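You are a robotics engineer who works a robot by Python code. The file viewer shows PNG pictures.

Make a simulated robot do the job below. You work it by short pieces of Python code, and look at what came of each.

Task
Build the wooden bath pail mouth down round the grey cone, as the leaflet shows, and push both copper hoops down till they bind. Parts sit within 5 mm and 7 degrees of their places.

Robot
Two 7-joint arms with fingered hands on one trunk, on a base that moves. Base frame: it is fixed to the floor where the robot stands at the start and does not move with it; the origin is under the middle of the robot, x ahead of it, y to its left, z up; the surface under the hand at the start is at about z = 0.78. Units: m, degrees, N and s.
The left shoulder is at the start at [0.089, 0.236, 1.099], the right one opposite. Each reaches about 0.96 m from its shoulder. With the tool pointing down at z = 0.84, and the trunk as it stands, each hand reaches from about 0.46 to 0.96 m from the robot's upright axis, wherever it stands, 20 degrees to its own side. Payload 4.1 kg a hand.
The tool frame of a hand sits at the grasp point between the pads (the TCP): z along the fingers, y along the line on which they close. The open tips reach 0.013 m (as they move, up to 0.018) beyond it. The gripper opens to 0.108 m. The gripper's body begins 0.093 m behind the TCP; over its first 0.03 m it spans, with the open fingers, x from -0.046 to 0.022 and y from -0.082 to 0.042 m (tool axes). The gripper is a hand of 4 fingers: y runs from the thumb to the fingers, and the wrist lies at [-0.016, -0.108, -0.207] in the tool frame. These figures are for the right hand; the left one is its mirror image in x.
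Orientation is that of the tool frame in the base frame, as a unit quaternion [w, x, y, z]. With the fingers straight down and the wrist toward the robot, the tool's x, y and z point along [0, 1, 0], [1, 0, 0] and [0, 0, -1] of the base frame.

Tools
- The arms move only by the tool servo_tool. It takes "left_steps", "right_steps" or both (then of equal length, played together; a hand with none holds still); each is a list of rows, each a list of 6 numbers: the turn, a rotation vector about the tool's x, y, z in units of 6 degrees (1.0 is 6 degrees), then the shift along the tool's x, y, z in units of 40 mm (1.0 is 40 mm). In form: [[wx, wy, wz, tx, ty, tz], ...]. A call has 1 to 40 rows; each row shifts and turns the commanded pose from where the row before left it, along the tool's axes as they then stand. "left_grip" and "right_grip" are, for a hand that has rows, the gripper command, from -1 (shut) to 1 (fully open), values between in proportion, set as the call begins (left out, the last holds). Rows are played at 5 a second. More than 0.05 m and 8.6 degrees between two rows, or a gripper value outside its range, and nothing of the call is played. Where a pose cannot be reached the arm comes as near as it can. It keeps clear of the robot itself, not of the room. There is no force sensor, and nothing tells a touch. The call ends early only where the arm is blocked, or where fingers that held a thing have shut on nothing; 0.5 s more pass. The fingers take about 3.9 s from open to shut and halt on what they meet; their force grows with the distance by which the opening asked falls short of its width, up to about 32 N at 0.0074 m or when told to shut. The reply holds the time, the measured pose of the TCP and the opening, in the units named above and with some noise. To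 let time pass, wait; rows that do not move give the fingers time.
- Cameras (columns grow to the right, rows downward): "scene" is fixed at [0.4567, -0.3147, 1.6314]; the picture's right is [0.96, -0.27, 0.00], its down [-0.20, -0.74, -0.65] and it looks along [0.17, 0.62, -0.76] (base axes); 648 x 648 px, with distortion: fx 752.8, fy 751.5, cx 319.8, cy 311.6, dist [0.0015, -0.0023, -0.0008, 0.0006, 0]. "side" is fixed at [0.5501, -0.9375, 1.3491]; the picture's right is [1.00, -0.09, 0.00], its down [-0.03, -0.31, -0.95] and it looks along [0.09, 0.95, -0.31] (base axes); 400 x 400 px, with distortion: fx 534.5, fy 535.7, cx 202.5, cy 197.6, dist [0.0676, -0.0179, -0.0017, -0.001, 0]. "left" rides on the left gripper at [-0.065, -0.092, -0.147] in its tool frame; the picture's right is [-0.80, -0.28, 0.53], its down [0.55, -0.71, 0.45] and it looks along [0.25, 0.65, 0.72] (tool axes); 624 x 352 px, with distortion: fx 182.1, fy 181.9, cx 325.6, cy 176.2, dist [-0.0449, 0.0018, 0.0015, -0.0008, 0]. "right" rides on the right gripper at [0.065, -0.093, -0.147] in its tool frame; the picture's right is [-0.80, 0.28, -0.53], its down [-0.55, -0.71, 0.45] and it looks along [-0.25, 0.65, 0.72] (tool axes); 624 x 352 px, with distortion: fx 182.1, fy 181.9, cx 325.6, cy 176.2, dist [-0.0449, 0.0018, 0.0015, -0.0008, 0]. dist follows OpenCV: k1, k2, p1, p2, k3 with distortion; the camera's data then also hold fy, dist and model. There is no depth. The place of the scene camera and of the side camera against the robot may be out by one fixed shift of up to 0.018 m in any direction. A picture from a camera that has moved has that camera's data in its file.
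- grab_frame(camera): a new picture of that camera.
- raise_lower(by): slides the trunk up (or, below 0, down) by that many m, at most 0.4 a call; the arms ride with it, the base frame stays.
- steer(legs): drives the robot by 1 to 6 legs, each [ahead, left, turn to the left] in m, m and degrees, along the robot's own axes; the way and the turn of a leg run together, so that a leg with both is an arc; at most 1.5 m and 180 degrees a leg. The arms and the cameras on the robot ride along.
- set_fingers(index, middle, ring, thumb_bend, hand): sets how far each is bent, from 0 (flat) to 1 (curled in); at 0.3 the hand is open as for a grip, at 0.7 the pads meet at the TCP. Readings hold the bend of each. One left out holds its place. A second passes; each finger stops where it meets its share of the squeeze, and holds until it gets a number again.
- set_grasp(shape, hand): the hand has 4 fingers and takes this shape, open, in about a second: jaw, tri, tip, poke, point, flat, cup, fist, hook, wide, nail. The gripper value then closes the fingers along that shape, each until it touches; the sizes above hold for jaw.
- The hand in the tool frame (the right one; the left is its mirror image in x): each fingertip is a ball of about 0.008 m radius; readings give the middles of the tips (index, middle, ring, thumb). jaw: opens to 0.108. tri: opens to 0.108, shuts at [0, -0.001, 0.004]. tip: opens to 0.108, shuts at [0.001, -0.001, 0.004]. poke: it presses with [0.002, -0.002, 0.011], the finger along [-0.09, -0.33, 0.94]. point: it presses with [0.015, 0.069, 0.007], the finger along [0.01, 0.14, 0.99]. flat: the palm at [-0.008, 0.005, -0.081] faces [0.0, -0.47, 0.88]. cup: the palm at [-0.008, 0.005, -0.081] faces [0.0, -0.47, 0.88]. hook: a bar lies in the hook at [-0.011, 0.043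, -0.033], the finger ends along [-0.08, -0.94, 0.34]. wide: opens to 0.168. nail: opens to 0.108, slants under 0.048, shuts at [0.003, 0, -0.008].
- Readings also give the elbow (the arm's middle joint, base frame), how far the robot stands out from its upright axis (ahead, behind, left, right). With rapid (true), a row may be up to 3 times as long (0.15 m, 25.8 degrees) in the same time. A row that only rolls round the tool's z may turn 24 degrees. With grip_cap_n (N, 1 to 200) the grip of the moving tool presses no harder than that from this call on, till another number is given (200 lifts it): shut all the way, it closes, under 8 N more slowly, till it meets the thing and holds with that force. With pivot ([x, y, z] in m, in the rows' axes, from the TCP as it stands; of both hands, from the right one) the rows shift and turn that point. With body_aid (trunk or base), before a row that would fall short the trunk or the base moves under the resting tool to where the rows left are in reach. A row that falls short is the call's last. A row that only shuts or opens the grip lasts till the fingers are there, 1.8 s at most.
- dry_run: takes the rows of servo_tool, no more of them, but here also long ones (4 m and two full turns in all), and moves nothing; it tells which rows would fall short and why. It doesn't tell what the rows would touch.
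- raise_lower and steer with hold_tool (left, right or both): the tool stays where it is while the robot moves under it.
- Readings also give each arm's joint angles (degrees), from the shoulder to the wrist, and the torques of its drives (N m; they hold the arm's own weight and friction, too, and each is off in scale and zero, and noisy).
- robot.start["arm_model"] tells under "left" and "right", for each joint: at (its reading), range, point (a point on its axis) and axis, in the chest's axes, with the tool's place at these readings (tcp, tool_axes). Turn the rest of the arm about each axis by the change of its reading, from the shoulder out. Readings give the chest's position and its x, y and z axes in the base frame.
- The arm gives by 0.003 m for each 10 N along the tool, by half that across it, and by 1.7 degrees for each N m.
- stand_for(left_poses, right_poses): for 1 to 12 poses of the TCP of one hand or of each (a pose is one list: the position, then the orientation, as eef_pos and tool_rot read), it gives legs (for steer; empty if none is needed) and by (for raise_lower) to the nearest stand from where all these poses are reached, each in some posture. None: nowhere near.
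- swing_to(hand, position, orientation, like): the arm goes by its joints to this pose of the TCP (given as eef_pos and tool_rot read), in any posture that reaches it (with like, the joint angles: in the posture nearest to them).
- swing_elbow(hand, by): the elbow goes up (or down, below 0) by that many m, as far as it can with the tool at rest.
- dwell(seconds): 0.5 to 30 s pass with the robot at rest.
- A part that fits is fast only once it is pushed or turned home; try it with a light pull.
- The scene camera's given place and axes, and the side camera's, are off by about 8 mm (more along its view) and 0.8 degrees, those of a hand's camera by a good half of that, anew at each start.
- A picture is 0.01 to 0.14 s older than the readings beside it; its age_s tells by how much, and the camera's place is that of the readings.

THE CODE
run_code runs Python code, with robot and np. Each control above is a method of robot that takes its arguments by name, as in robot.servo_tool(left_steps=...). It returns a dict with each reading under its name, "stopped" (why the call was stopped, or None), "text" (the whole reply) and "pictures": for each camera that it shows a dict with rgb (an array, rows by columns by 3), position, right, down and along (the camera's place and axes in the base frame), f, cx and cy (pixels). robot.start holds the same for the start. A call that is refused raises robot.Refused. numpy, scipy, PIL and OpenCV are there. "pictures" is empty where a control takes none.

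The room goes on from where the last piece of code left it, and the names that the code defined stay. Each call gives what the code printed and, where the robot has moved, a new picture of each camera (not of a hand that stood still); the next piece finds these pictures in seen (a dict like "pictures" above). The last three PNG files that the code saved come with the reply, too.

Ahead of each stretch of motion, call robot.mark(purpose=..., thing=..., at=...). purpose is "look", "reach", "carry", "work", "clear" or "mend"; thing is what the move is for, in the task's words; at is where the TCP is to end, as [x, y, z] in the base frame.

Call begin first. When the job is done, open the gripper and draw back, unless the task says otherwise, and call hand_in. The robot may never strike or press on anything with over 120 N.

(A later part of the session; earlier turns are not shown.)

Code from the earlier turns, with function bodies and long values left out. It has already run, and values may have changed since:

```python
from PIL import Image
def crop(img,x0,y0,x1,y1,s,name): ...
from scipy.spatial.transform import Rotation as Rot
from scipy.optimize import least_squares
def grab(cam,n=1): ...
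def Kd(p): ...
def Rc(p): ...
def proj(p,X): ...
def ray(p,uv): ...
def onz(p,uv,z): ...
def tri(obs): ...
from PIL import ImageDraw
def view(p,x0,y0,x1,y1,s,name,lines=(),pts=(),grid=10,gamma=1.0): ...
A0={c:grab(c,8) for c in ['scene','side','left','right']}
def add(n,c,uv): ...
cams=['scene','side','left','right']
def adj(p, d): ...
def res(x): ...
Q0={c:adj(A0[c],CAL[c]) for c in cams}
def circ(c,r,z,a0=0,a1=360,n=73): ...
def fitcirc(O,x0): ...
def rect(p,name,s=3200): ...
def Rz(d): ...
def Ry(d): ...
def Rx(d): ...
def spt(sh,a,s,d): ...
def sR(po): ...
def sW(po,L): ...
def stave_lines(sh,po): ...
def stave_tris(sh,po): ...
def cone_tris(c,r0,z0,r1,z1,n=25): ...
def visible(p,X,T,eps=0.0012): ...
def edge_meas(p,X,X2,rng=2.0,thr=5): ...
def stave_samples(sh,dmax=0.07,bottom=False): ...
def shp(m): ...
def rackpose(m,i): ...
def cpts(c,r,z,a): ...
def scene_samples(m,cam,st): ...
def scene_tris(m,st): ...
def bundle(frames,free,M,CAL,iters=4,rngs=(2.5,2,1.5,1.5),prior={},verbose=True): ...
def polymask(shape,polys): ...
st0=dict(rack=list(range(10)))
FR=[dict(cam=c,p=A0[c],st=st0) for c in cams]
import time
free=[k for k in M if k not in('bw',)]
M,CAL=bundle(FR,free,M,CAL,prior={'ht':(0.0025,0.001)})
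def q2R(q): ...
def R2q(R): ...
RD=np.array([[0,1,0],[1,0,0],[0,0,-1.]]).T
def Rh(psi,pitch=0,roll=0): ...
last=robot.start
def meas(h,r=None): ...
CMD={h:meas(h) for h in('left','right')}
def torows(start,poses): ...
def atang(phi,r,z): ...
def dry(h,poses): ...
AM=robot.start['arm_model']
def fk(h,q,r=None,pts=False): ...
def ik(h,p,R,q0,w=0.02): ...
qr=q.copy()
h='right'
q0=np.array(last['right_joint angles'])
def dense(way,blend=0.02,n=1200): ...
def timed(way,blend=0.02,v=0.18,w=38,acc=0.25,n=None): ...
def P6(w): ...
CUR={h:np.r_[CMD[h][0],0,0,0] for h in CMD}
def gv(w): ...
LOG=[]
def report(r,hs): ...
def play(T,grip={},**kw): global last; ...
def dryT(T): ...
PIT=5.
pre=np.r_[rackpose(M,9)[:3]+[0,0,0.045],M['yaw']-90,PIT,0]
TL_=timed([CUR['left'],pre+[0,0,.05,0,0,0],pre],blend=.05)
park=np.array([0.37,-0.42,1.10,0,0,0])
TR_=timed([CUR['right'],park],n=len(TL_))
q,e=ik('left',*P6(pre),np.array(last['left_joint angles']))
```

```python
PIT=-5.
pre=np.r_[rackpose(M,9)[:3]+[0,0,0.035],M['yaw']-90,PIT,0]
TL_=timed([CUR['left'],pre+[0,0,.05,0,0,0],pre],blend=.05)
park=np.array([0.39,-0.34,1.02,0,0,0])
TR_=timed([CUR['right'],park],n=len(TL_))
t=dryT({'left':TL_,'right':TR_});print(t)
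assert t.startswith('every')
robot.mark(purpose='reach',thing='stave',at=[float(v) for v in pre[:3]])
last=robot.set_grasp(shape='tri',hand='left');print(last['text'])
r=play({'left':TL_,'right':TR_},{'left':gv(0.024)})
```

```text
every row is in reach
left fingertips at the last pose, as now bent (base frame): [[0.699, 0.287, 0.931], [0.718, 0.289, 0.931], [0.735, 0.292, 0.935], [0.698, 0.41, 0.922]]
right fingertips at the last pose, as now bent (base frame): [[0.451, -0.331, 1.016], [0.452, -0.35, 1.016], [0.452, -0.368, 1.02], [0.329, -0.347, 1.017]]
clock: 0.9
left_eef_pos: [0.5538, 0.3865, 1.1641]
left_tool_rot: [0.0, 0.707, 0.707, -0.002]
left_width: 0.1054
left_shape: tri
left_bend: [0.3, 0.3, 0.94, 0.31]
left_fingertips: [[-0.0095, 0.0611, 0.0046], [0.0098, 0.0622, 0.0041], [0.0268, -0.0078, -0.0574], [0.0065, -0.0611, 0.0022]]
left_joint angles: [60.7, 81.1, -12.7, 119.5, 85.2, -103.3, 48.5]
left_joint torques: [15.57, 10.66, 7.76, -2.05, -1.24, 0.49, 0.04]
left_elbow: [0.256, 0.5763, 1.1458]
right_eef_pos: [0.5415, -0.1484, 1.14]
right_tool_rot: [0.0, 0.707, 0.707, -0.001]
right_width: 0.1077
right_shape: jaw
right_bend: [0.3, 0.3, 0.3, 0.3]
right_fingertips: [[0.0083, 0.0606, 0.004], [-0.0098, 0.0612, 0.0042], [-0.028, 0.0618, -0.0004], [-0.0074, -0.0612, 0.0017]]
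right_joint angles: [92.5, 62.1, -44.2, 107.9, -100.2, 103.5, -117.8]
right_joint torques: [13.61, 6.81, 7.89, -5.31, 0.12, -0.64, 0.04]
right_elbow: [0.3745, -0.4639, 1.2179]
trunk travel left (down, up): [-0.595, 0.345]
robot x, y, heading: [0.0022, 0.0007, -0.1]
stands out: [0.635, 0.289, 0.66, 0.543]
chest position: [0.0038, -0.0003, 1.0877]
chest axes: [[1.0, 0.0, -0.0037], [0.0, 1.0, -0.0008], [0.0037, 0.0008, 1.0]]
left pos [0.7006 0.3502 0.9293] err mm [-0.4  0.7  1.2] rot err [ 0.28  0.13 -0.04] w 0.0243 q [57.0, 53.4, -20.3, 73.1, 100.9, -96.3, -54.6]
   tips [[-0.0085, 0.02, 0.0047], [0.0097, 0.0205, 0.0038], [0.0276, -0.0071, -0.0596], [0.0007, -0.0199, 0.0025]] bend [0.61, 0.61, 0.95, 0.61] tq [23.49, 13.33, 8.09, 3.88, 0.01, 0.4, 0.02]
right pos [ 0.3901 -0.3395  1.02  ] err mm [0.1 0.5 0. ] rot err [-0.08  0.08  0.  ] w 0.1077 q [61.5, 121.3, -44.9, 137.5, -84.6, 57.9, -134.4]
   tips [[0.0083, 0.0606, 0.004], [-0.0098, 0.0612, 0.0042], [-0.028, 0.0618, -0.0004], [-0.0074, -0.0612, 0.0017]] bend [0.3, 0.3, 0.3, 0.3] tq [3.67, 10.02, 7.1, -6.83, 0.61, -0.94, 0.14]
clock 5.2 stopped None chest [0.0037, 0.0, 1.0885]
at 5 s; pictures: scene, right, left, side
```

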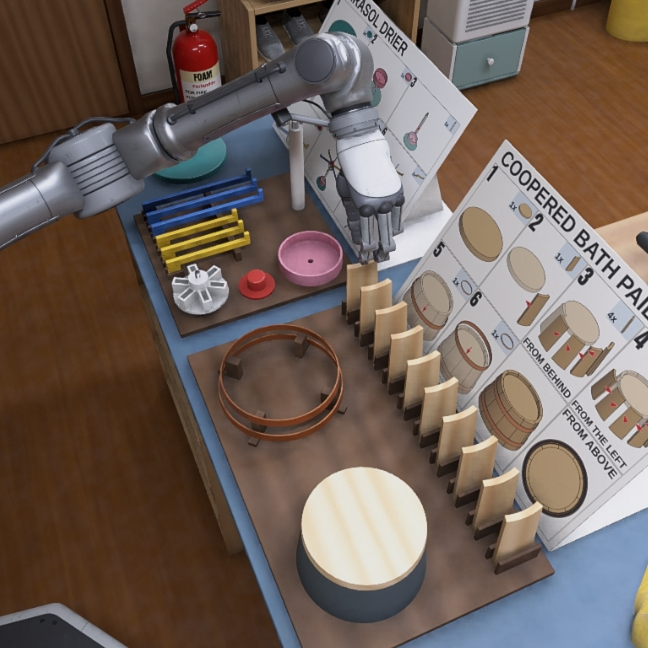

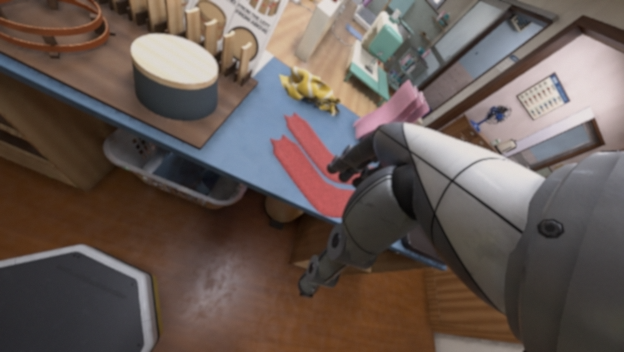

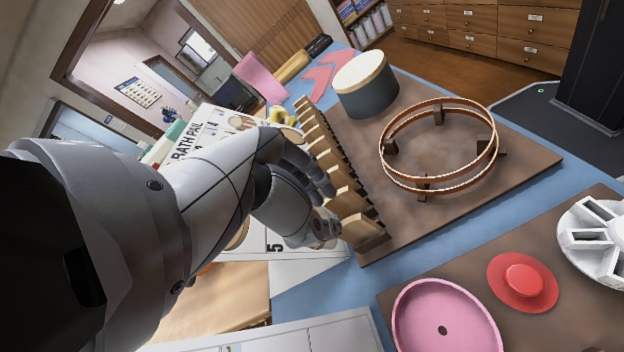

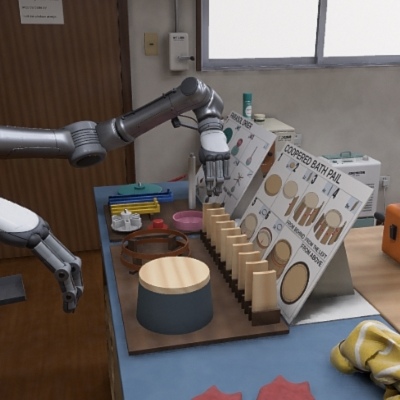

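```python
def grab(cam,n=4):
    ps=[robot.grab_frame(camera=cam)['pictures'][cam] for i in range(n)]
    p=dict(ps[-1]);p['rgbf']=np.mean([q['rgb'] for q in ps],0).astype(np.float32);p['rgb']=np.clip(p['rgbf']+.5,0,255).astype(np.uint8)
    for k in('position','right','down','along'): p[k]=np.mean([q[k] for q in ps],0)
    p['pstd']=np.std([q['position'] for q in ps],0);return p
A1={c:grab(c,6) for c in cams};print(A1['left']['pstd'],A1['left']['position'],last['pictures']['left']['position'] if last['pictures'] else None)
def model_lines(m,st):
    L=sum([stave_lines(shp(m),rackpose(m,i)) for i in st['rack']],[])+sum([stave_lines(shp(m),po) for po in st.get('placed',[])],[])
    c=(m['cx'],m['cy']);L+=[circ(c,m['rd'],m['zd']),circ(c,m['rc0'],m['zb'])]
    for j in st.get('hoops',(1,2)): L.append(circ((m['hx'],m['hy']),m[f'r{j}'],m[f'z{j}']))
    return L
def tipsW(h,r=None):
    r=r or last;p,R=meas(h,r);return np.array(r[h+'_fingertips'])@R.T+p
def ball(p,X,r=0.008):
    d=X-p['position'];d/=np.linalg.norm(d);a=np.cross(d,[0,0,1.]);a/=np.linalg.norm(a);b=np.cross(d,a);t=np.linspace(0,2*np.pi,40)[:,None]
    return (X+r*(a*np.cos(t)+b*np.sin(t)),(255,0,0))
Q1={c:adj(A1[c],CAL[c]) for c in cams};L=model_lines(M,st0)
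view(Q1['left'],260,30,580,290,4.5,'a.png',lines=L+[ball(Q1['left'],x) for x in tipsW('left')],grid=20)
view(Q1['scene'],320,170,420,300,9,'b.png',lines=[ball(Q1['scene'],x) for x in tipsW('left')],grid=0,gamma=.7)
view(Q1['side'],185,150,250,225,14,'c.png',lines=[ball(Q1['side'],x) for x in tipsW('left')],grid=0,gamma=.7)
```

```text
[0. 0. 0.] [0.6202 0.4434 1.067 ] None
at 5 s; pictures: a.png, b.png, c.png
```

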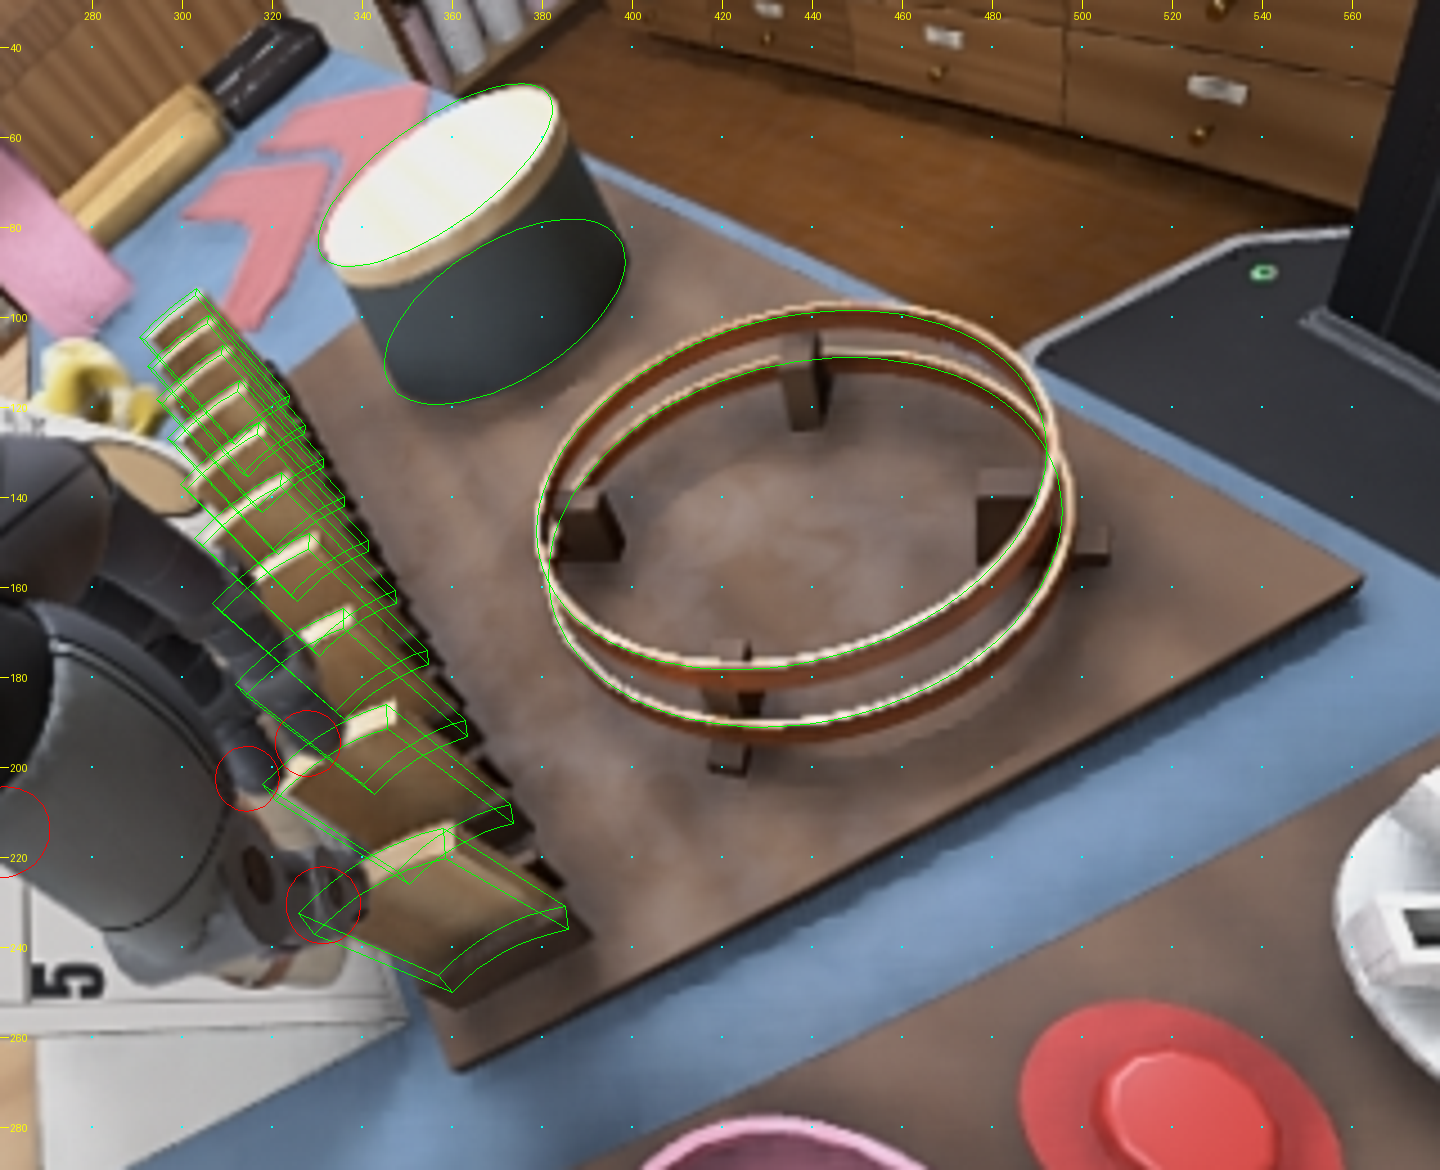

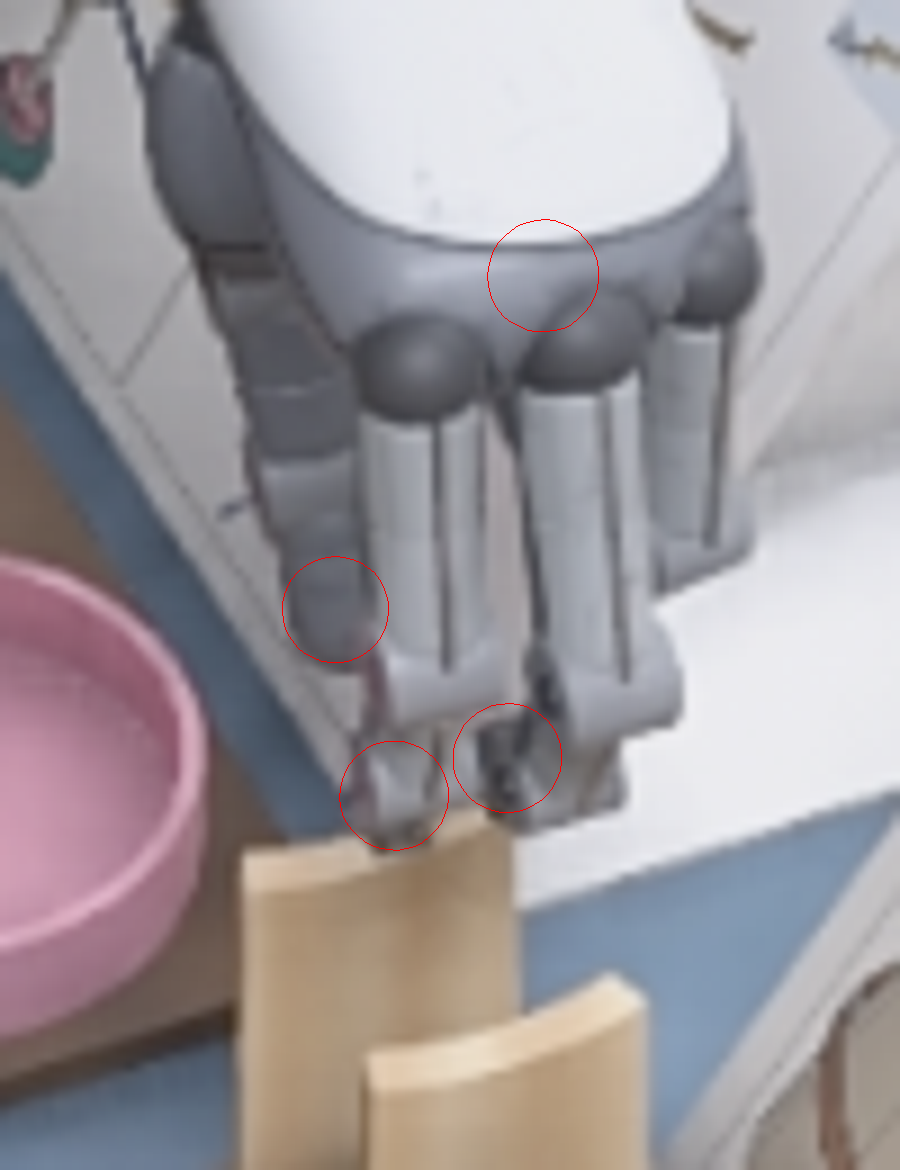

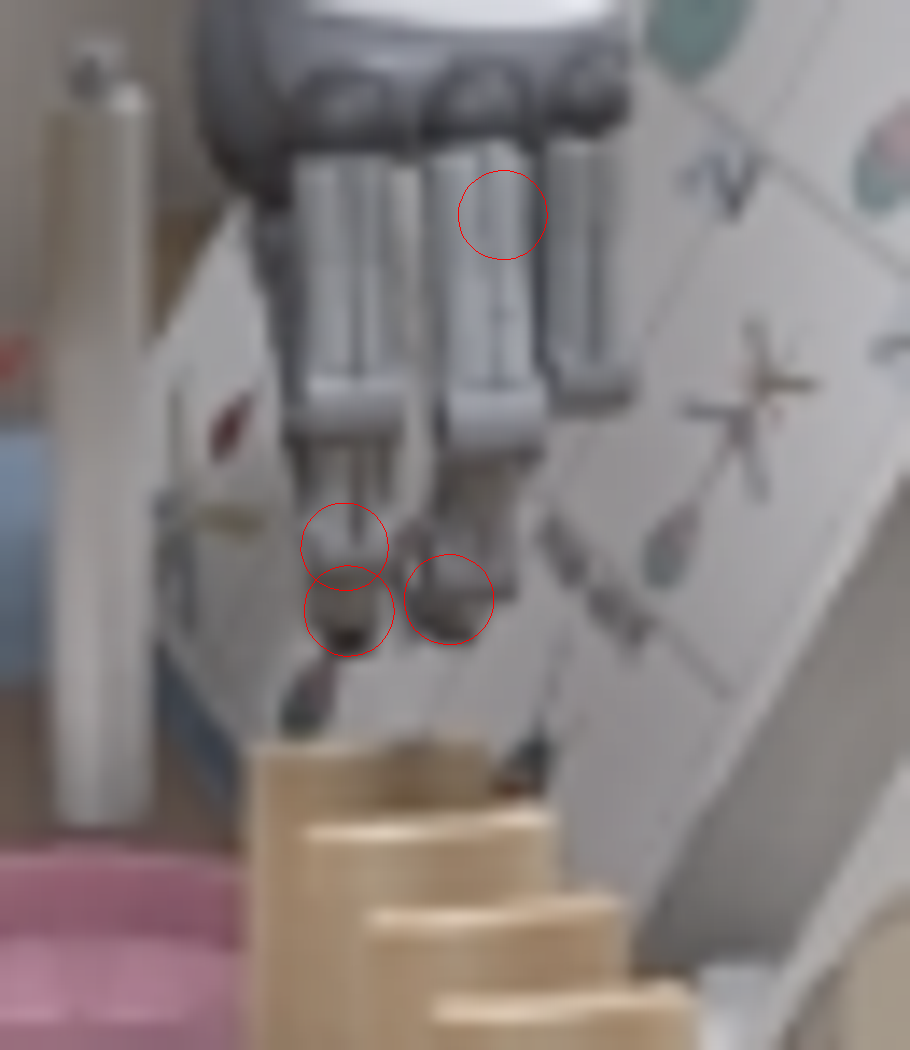

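```python
HM={'left':polymask((352,624),[[(0,130),(160,150),(250,120),(285,125),(300,145),(325,170),(338,198),(325,210),(343,222),(343,240),(325,252),(285,252),(250,215),(150,352),(0,352)]]),
    'right':polymask((352,624),[[(624,145),(545,168),(410,118),(370,125),(322,160),(345,190),(295,280),(305,302),(350,275),(415,232),(530,352),(624,352)]])}
FR=[FR[2],FR[3],dict(cam='scene',p=A1['scene'],st=st0),dict(cam='side',p=A1['side'],st=st0),dict(cam='left',p=A1['left'],st=st0,mask=HM['left']),dict(cam='right',p=A1['right'],st=st0,mask=HM['right'])]
M.update(r1=0.0769,r2=0.0824,hy=0.2425,hx=0.556,ht=0.003,hh=0.009)
M,CAL=bundle(FR,free,M,CAL,iters=5,rngs=(3,2.5,2,1.5,1.2),prior={'ht':(0.003,0.0002)})
Q1={c:adj(A1[c],CAL[c]) for c in cams};L=model_lines(M,st0)
view(Q1['left'],260,30,580,290,4.5,'a.png',lines=L+[ball(Q1['left'],x) for x in tipsW('left')],grid=20)
view(Q1['left'],370,85,510,210,10,'b.png',grid=0)
view(Q1['scene'],210,315,355,455,9,'c.png',grid=0)
```

```text
left 847 {'board': 0.37, 'cone0': 0.11, 'cone1': 0.1, 'conesil': 0.17, 'disc': 0.08, 'rack': 0.14}
right 986 {'board': 0.43, 'cone0': 0.14, 'disc': 0.38, 'hoop1': 0.3, 'hoop2': 0.41, 'rack': 0.21}
scene 1114 {'board': 0.08, 'cone0': 0.11, 'disc': 0.18, 'hoop1': 0.2, 'hoop2': 0.22, 'rack': 0.12}
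side 872 {'board': 0.26, 'cone0': 0.07, 'cone1': 0.06, 'conesil': 0.2, 'disc': 0.06, 'hoop1': 0.26, 'hoop2': 0.29, 'rack': 0.12}
left 1025 {'board': 0.21, 'cone0': 0.14, 'cone1': 0.1, 'conesil': 0.05, 'disc': 0.1, 'hoop1': 0.18, 'hoop2': 0.18, 'rack': 0.17}
right 612 {'board': 0.53, 'cone0': 0.15, 'cone1': 0.18, 'conesil': 0.16, 'disc': 0.22, 'hoop1': 0.32, 'hoop2': 0.17, 'rack': 0.2}
{'yaw': 7.9063, 'zb': 0.7875, 'sx': 0.7549, 'sy': -0.0505, 'pitch': 0.045, 'rm': 0.0657, 't': 0.0082, 'k': 0.097, 'H': 0.1002, 'al': 19.2975, 'lean': -0.2282, 'cx': 0.5878, 'cy': -0.0108, 'rd': 0.0674, 'zd': 0.8789, 'td': 0.0122, 'rc0': 0.0755, 'rc1': 0.0683, 'hx': 0.5523, 'hy': 0.2417, 'r1': 0.078, 'z1': 0.8324, 'r2': 0.0834, 'z2': 0.8043, 'hh': 0.0075, 'ht': 0.0028, 'bx': 0.5006, 'by': -0.1305, 'bl': 0.4714}
left [-0.0008  0.0035 -0.0029 -0.0001  0.0035 -0.0088]
right [-0.0015 -0.005  -0.0012  0.0009  0.0032  0.0047]
scene [ 0.0025 -0.0019  0.0023  0.0007  0.0106 -0.023 ]
side [-0.0047  0.0032  0.0004  0.004   0.0107  0.0011]
[[-0.0002  0.0003  0.0012  0.0001  0.0001  0.0001]
 [-0.0007  0.0008  0.0009  0.0001  0.0001  0.0002]
 [ 0.0001  0.0001 -0.0015 -0.0001 -0.     -0.0002]
 [ 0.0006 -0.0013 -0.0011 -0.0001 -0.     -0.0001]]
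at 5 s; pictures: a.png, b.png, c.png
```

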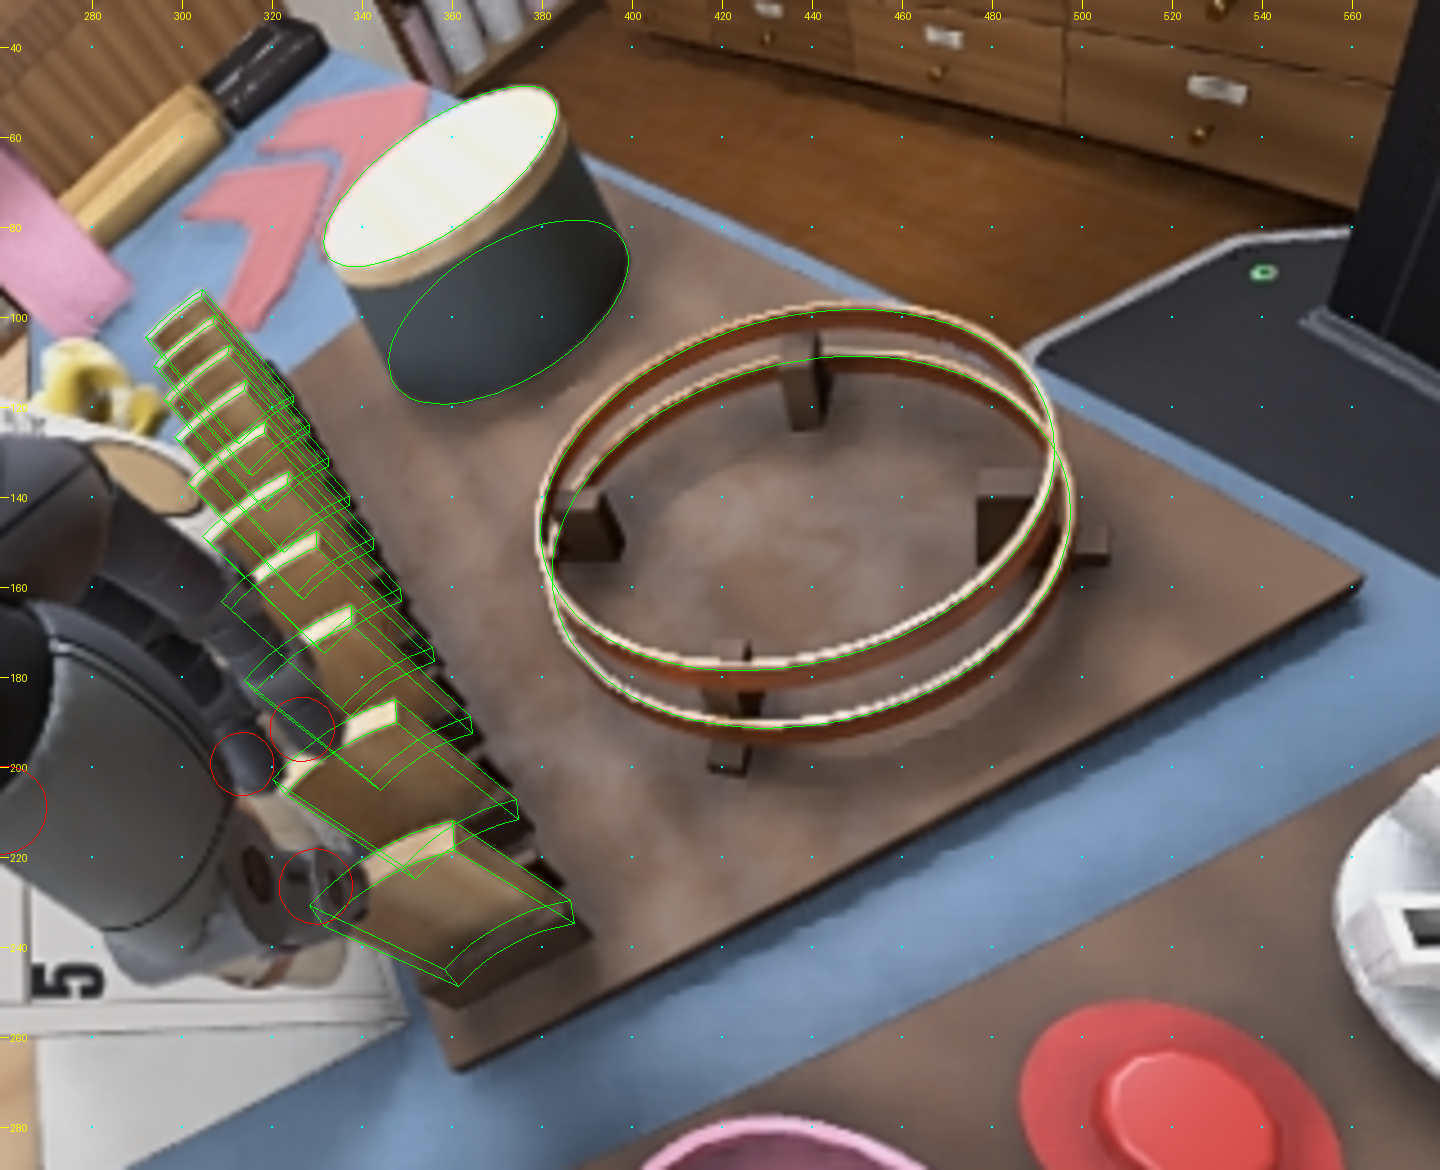

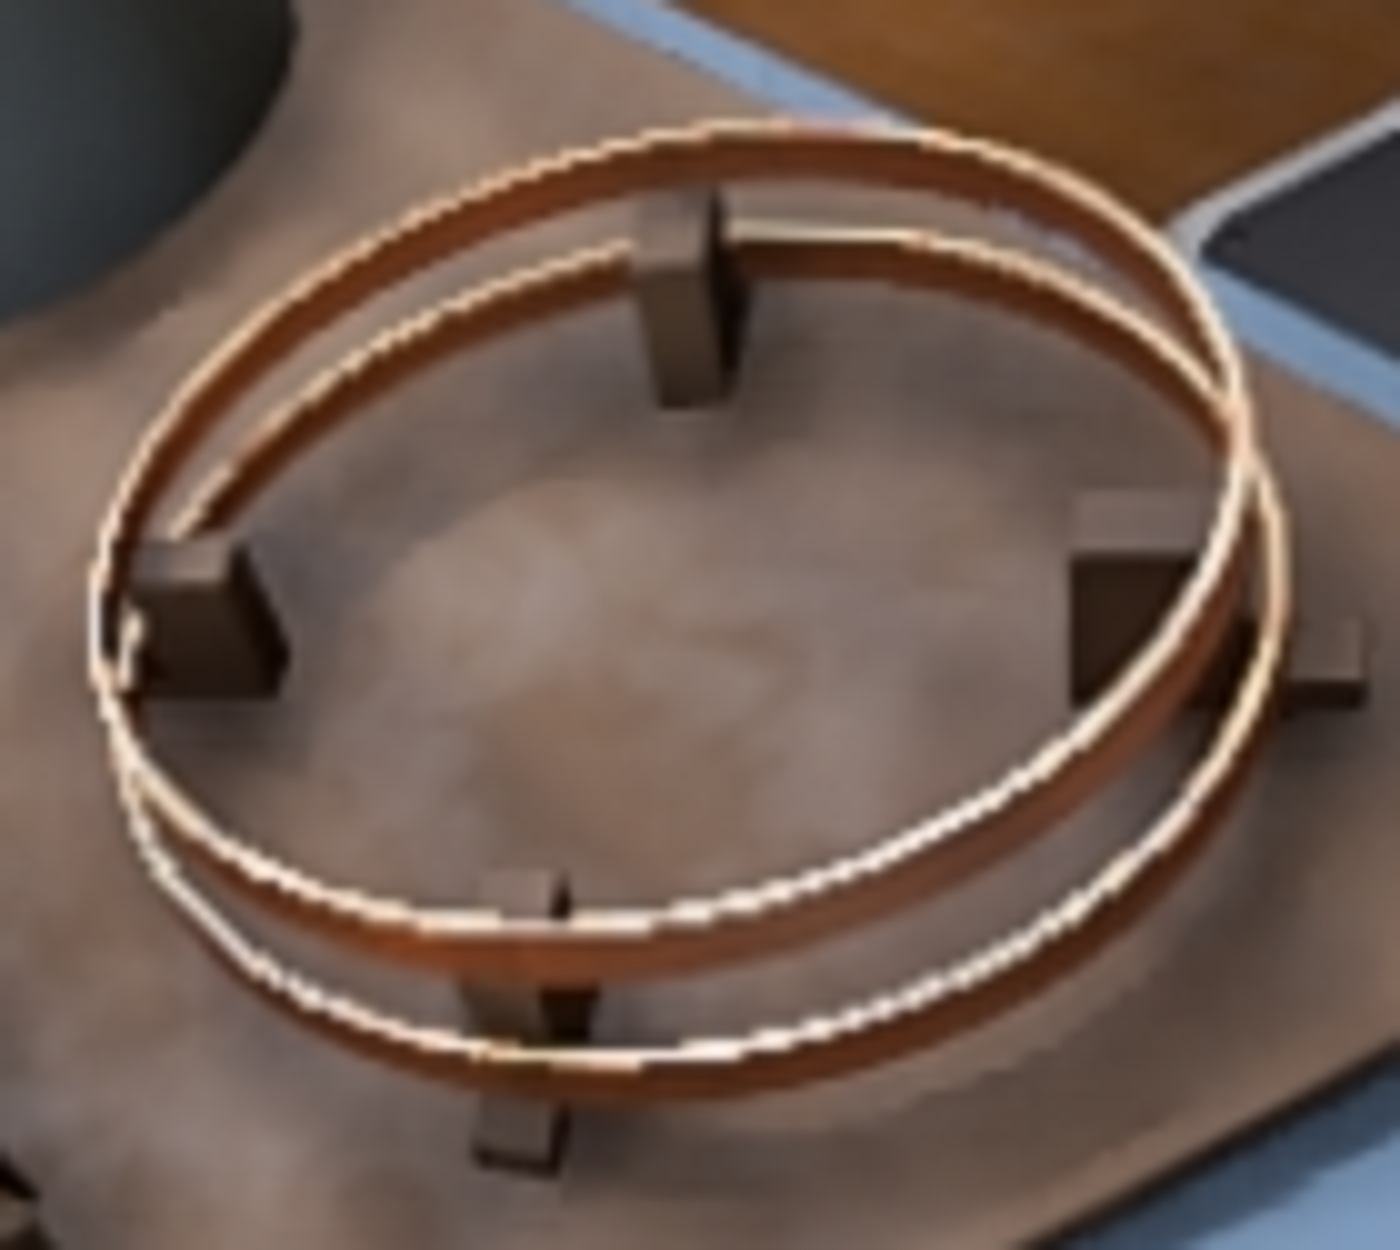

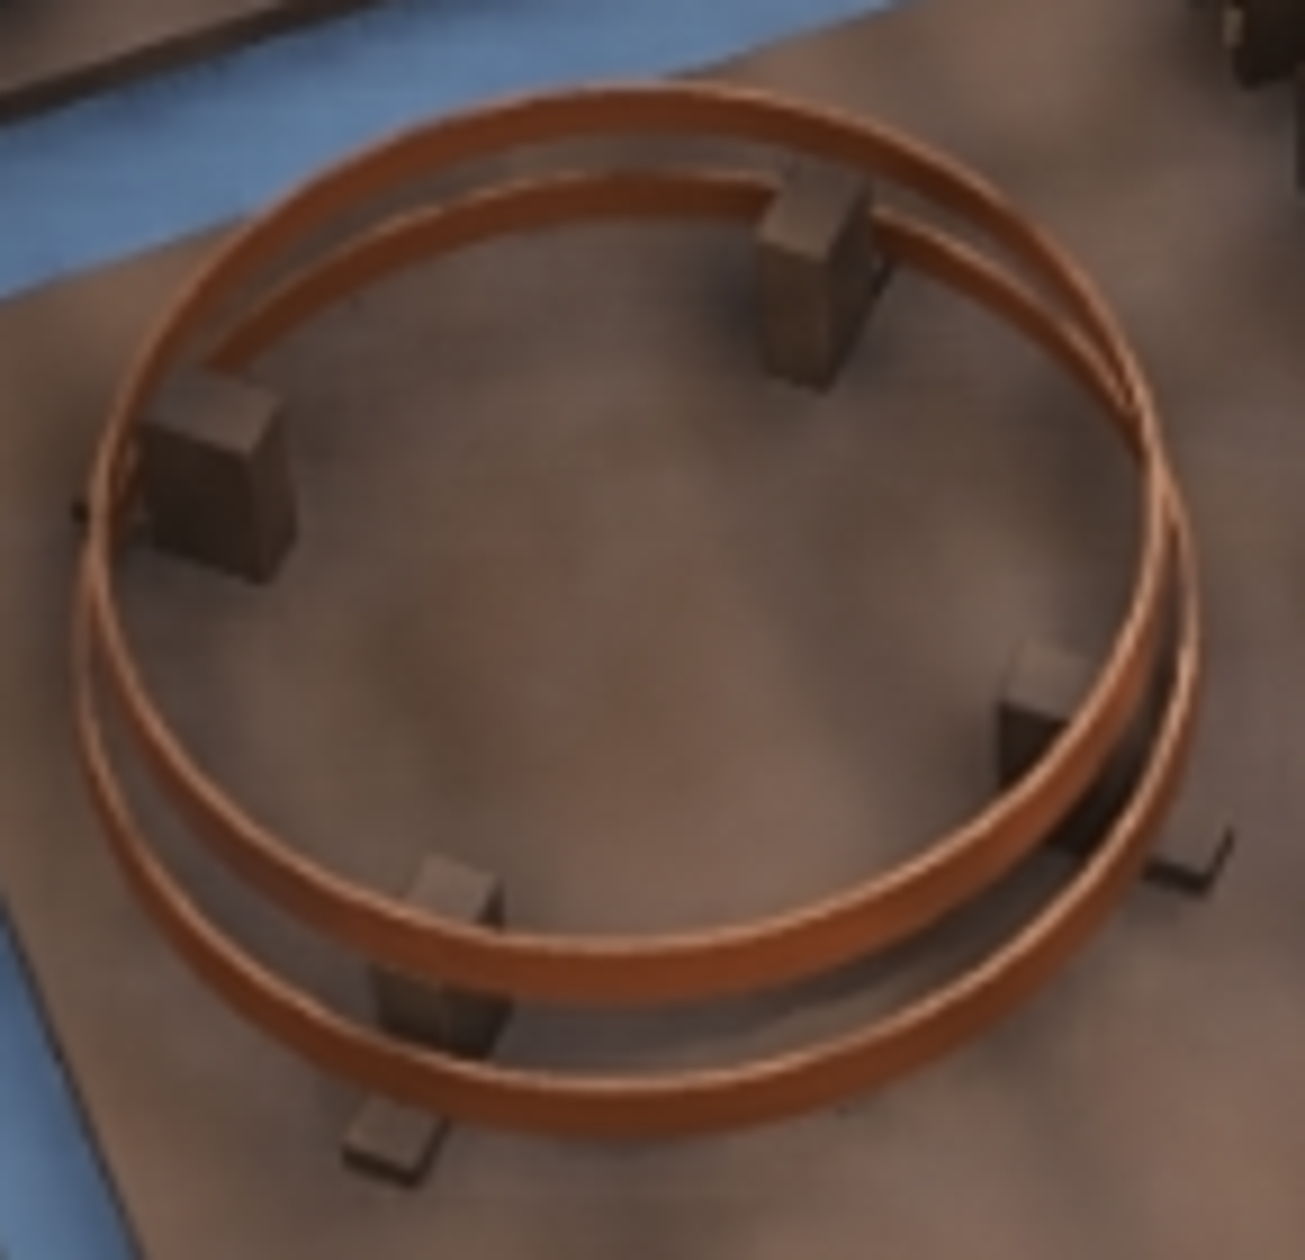

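```python
def tipview(items,name,half=22,s=10,cols=3,gamma=.7):
    ims=[]
    for cam,p,r,h,idx in items:
        q=adj(p,CAL[cam]);T=tipsW(h,r);u=proj(q,T[idx].mean(0))[0].round().astype(int);hf=half if cam in('scene','side') else int(half*1.5)
        im=view(q,u[0]-hf,u[1]-hf,u[0]+hf,u[1]+hf,s*half/hf,'/tmp/t.png',lines=[ball(q,x) for x in T],grid=0,gamma=gamma);ImageDraw.Draw(im).text((3,3),f'{cam} {h} {u}',fill=(255,255,0));ims.append(im)
    montage(ims,name,cols)
def montage(ims,name,cols=3):
    w=max(i.width for i in ims);h=max(i.height for i in ims);o=Image.new('RGB',(w*min(cols,len(ims)),h*((len(ims)-1)//cols+1)))
    for k,i in enumerate(ims): o.paste(i,(w*(k%cols),h*(k//cols)))
    o.save(name)
S=robot.start;R1=last
ITEMS=[('scene',A0['scene'],S,'left',[3]),('scene',A0['scene'],S,'left',[0,1,2]),('scene',A1['scene'],R1,'left',[0,1,3]),
 ('side',A0['side'],S,'left',[0,1,2]),('side',A0['side'],S,'right',[3]),('side',A0['side'],S,'right',[0,1,2]),
 ('side',A1['side'],R1,'right',[0,1,2]),('side',A1['side'],R1,'left',[0,1,3]),('scene',A0['scene'],S,'right',[2])]
IT2=[('left',A0['left'],S,'left',[3]),('left',A0['left'],S,'left',[0,1]),('left',A1['left'],R1,'left',[0,1,3]),('right',A0['right'],S,'right',[3]),('right',A1['right'],R1,'right',[0,1])]
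tipview(ITEMS,'a.png');tipview(IT2,'b.png')
```

```text
at 5 s; pictures: a.png, t.png, b.png
```

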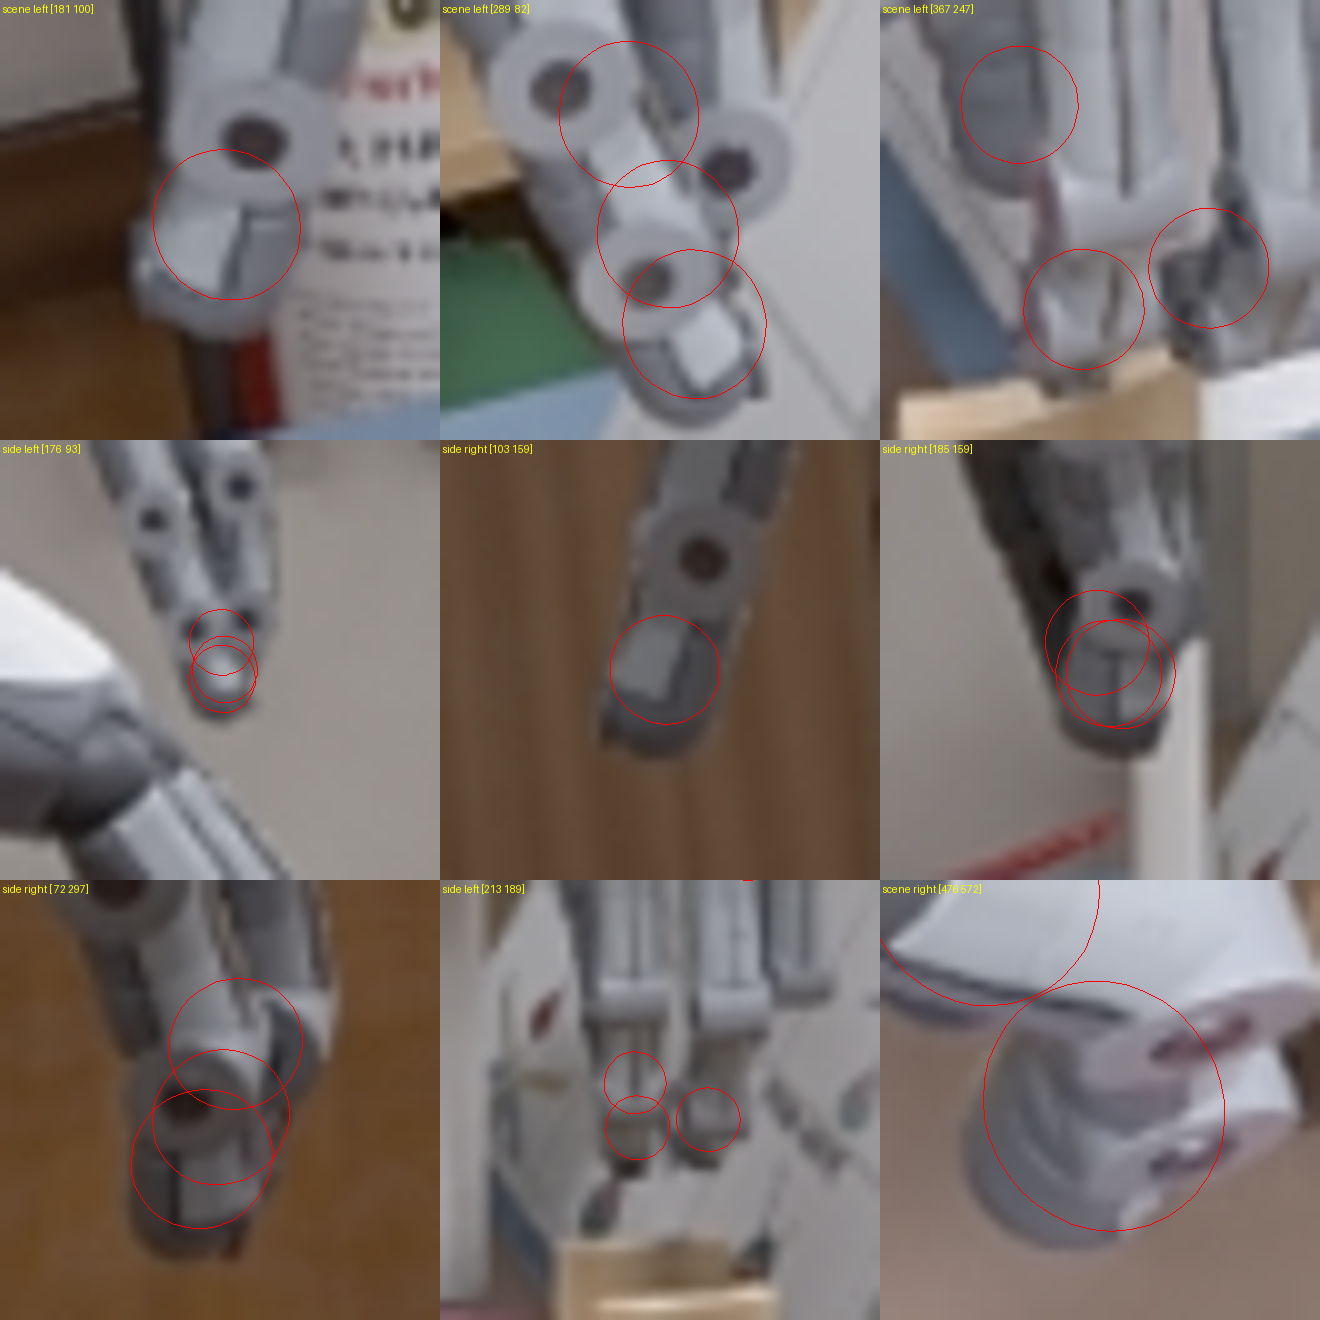

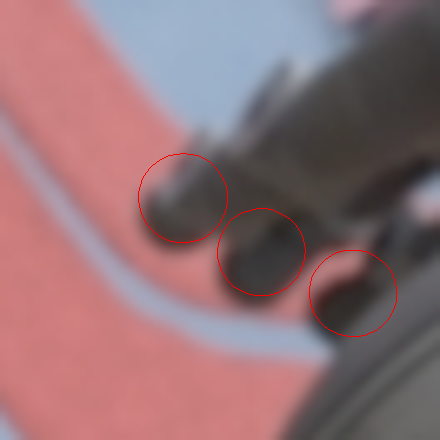

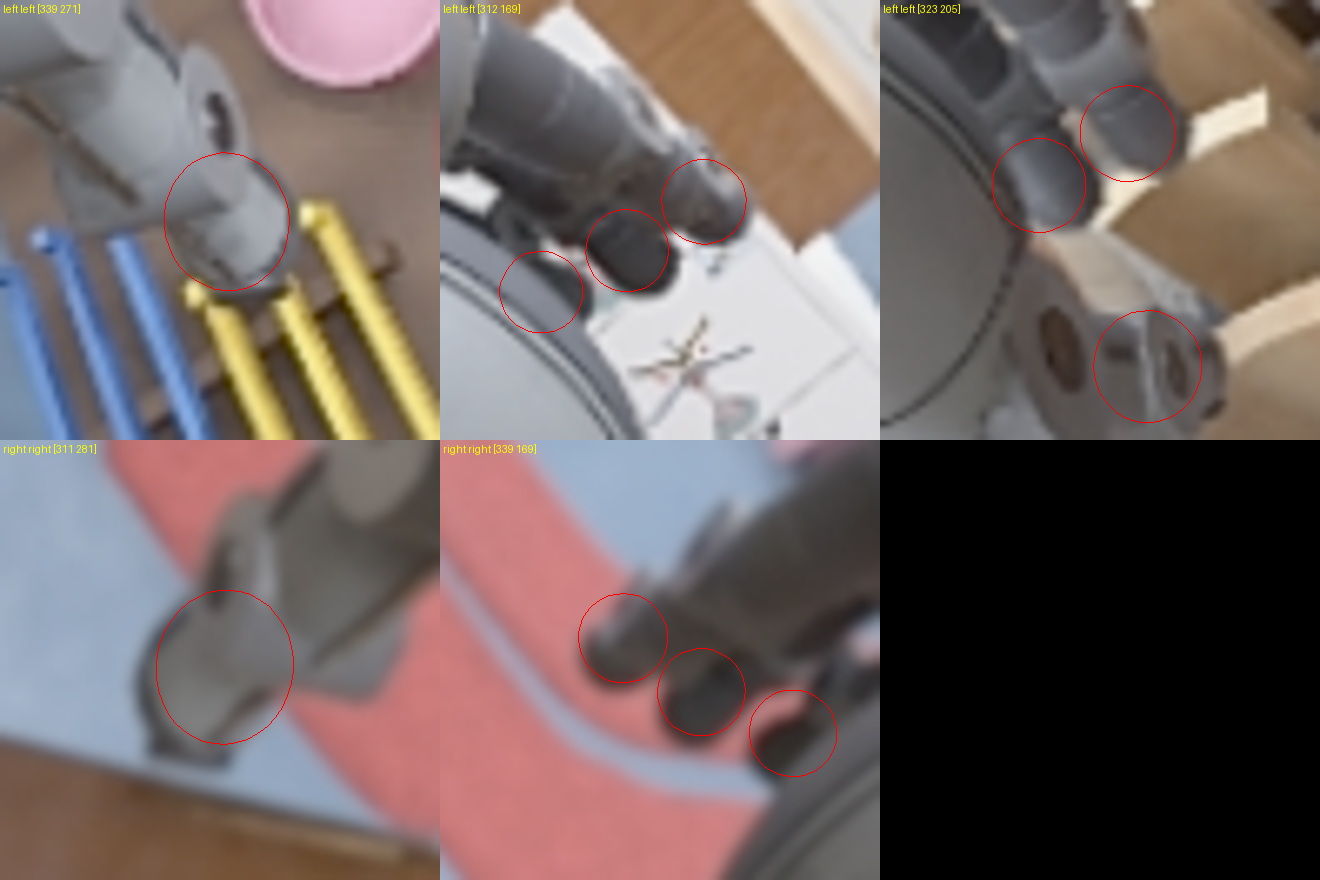

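```python
TIE=[]
def tie(cam,p,r,h,i,off,s=0.4):
    X=tipsW(h,r)[i];TIE.append((cam,{k:v for k,v in p.items() if k not in('rgb','rgbf','spl')},X,proj(adj(p,CAL[cam]),X)[0]+off,s))
for a in [('scene',A0['scene'],S,'left',3,(-1.2,3.9)),('scene',A0['scene'],S,'left',0,(-1.1,2.8)),('scene',A1['scene'],R1,'left',3,(-.8,3.5)),('side',A0['side'],S,'left',0,(-.2,1.0)),
 ('side',A0['side'],S,'right',3,(-.8,3.7)),('side',A0['side'],S,'right',2,(-.4,2.9)),('side',A1['side'],R1,'right',2,(-.6,3.2)),('side',A1['side'],R1,'left',0,(-.5,1.8)),('scene',A0['scene'],S,'right',2,(-2,2.1)),
 ('left',A0['left'],S,'left',0,(.5,.3)),('left',A0['left'],S,'left',1,(1.3,.7)),('left',A1['left'],R1,'left',0,(2.2,-.3)),('left',A1['left'],R1,'left',1,(2,0)),('left',A1['left'],R1,'left',3,(3,0)),
 ('right',A0['right'],S,'right',3,(-2.5,2)),('right',A1['right'],R1,'right',0,(-.3,1)),('right',A1['right'],R1,'right',1,(-.7,1.3))]: tie(*a,s=0.6)
sig={'scene':[.012]*3+[.012,.012,.02],'side':[.012]*3+[.012,.012,.02],'left':[.006]*3+[.004,.004,.008],'right':[.006]*3+[.004,.004,.008]}
def gn(fun,x0,n=6,eps=1e-3):
    """IRLS Gauss-Newton; fun gives (residuals, robust flags, weights)"""
    x=np.array(x0,float);r,rob,w=fun(x);J=np.stack([(fun(x+eps*e)[0]-r)/eps for e in np.eye(len(x))],1);d=np.zeros(len(x))
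    for i in range(n*4):
        e=r+J@d;c=max(1,4*0.6**i);W=w*w*np.where(rob,1/(1+(e/c)**2),1);Hs=J.T@(J*W[:,None])+1e-9*np.eye(len(x));d=-np.linalg.solve(Hs,J.T@(W*r))
    return x+d,np.sqrt(np.diag(np.linalg.inv(Hs)))
def bundle(frames,free,M,CAL,rngs=(2,1.5,1.5),prior={},verbose=True):
    cs=sorted({f['cam'] for f in frames});m=dict(M);cal={c:CAL[c].copy() for c in CAL}
    hf=[i for i,f in enumerate(frames) if f['cam'] in('left','right')];E=np.zeros((len(hf),6))
    sc=np.array([1 if k in('yaw','al','lean') else 0.01 if k=='k' else 0.001 for k in free])
    def unpack(x):
        mm=dict(m);mm.update(zip(free,x[:len(free)]*sc));cc=dict(cal);n=len(free)
        for i,c in enumerate(cs): cc[c]=x[n+6*i:n+6*i+6]*1e-3
        return mm,cc,x[n+6*len(cs):].reshape(-1,6)*1e-3
    def camof(i,cc,E): f=frames[i];return adj(f['p'],cc[f['cam']]+(E[hf.index(i)] if i in hf else 0))
    for rng in rngs:
        me=[]
        for i,f in enumerate(frames):
            q=camof(i,cal,E);A,B,tag=scene_samples(m,f['p']['position'],f['st']);u,n,ok,g=edge_meas(q,A,B,rng);f['p']['spl']=q['spl']
            ok&=visible(q,A,scene_tris(m,f['st']))&inmask(f.get('mask'),u)
            me.append((u[ok],n[ok],ok,np.clip(g[ok]/25,0.2,1)*np.where(np.char.startswith(tag[ok],'hoop'),.3,1)*(.6 if f['cam']=='right' else 1),tag[ok]))
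        def fun(x,parts=False):
            mm,cc,EE=unpack(x);r=[];ws=[]
            for i,(f,(u,n,ok,w,tg)) in enumerate(zip(frames,me)):
                A=scene_samples(mm,f['p']['position'],f['st'])[0][ok];e=((proj(camof(i,cc,EE),A)-u)*n).sum(1)
                r.append(e if parts else e/0.3);ws.append(.3*w)
            if parts: return r
            ws=np.concatenate(ws)
            for c in cs: r.append(cc[c]/sig[c])
            r.append((EE/[.0015,.0015,.0015,.0003,.0003,.0003]).ravel())
            r.append([(mm[k]-v[0])/v[1] for k,v in prior.items()])
            for c,p,X,uv,s_ in TIE: r.append((proj(adj(p,cc[c]),X)[0]-uv)/s_)
            r=np.concatenate(r);return r,np.arange(len(r))<len(ws),np.r_[ws,np.ones(len(r)-len(ws))]
        x,sd=gn(fun,np.r_[np.array([m[k] for k in free])/sc,np.concatenate([cal[c] for c in cs])*1e3,E.ravel()*1e3]);m,cal,E=unpack(x)
    if verbose:
        for f,e,mm in zip(frames,fun(x,True),me): print(f['cam'],len(e),{str(t):round(float(np.median(np.abs(e[mm[4]==t]))),2) for t in np.unique(mm[4])})
        print({k:(round(float(m[k]),4),round(float(s_),2)) for k,s_ in zip(free,sd)});[print(c,cal[c]) for c in cs];print(E)
        print('ties',[tuple((proj(adj(p,cal[c]),X)[0]-uv).round(1).tolist()) for c,p,X,uv,s_ in TIE])
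    return m,cal
def inmask(mask,u):
    if mask is None: return np.ones(len(u),bool)
    ui=np.clip(np.round(np.clip(np.nan_to_num(u),-1e4,1e4)).astype(int),0,[mask.shape[1]-1,mask.shape[0]-1]);return mask[ui[:,1],ui[:,0]]==0
t0=time.time()
M,CAL=bundle(FR,free,M,CAL,prior={'ht':(0.003,0.0002)});print(time.time()-t0)
tipview(ITEMS,'a.png');tipview(IT2,'b.png')
```

```text
left 853 {'board': 0.3, 'cone0': 0.14, 'cone1': 0.07, 'conesil': 0.12, 'disc': 0.09, 'rack': 0.15}
right 1036 {'board': 0.5, 'cone0': 0.35, 'disc': 0.37, 'hoop1': 0.44, 'hoop2': 0.6, 'rack': 0.26}
scene 1122 {'board': 0.07, 'cone0': 0.08, 'disc': 0.12, 'hoop1': 0.23, 'hoop2': 0.24, 'rack': 0.12}
side 892 {'board': 0.3, 'cone0': 0.07, 'cone1': 0.05, 'conesil': 0.21, 'disc': 0.07, 'hoop1': 0.35, 'hoop2': 0.35, 'rack': 0.12}
left 1043 {'board': 0.24, 'cone0': 0.17, 'cone1': 0.06, 'conesil': 0.09, 'disc': 0.13, 'hoop1': 0.19, 'hoop2': 0.21, 'rack': 0.18}
right 632 {'board': 0.55, 'cone0': 0.11, 'cone1': 0.39, 'conesil': 0.15, 'disc': 0.35, 'hoop1': 0.38, 'hoop2': 0.27, 'rack': 0.24}
{'yaw': (7.859, 0.06), 'zb': (0.7911, 0.61), 'sx': (0.7556, 0.48), 'sy': (-0.05, 0.39), 'pitch': (0.045, 0.04), 'rm': (0.0655, 3.08), 't': (0.0081, 0.14), 'k': (0.094, 1.07), 'H': (0.1, 0.39), 'al': (19.3652, 0.9), 'lean': (-0.3041, 0.64), 'cx': (0.5885, 0.39), 'cy': (-0.01, 0.38), 'rd': (0.0674, 0.12), 'zd': (0.8822, 0.48), 'td': (0.0121, 0.49), 'rc0': (0.0755, 0.22), 'rc1': (0.0683, 0.4), 'hx': (0.5535, 0.65), 'hy': (0.2429, 0.59), 'r1': (0.078, 0.43), 'z1': (0.8355, 0.92), 'r2': (0.0834, 0.47), 'z2': (0.8075, 1.04), 'hh': (0.0071, 1.07), 'ht': (0.003, 0.2), 'bx': (0.5012, 0.54), 'by': (-0.1296, 0.55), 'bl': (0.4716, 0.57)}
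left [ 0.0012  0.0023 -0.0027 -0.002   0.0035 -0.0112]
right [ 0.0012 -0.008  -0.0009  0.0028  0.0021  0.0046]
scene [ 0.0041 -0.0033  0.004   0.0028  0.0091 -0.0252]
side [-0.0056  0.003   0.0015  0.0051  0.006  -0.    ]
[[ 0.0002 -0.0002 -0.0002  0.     -0.0001  0.0001]
 [-0.0005  0.0009  0.0004  0.0001  0.      0.    ]
 [ 0.0001 -0.0005 -0.0004 -0.0001  0.     -0.0001]
 [ 0.0007 -0.001  -0.     -0.0001 -0.0001 -0.0001]]
ties [(0.5, -0.3), (0.0, 0.6), (0.1, -1.0), (-0.2, 0.5), (0.3, -0.9), (-0.3, -0.2), (0.1, 0.2), (0.2, -0.5), (-0.1, 0.3), (1.3, 0.2), (0.6, -0.3), (-0.3, 0.5), (0.0, 0.1), (-0.9, -0.3), (0.7, -0.2), (-0.7, 0.4), (-0.3, 0.0)]
8.033576965332031
at 5 s; pictures: a.png, t.png, b.png
```

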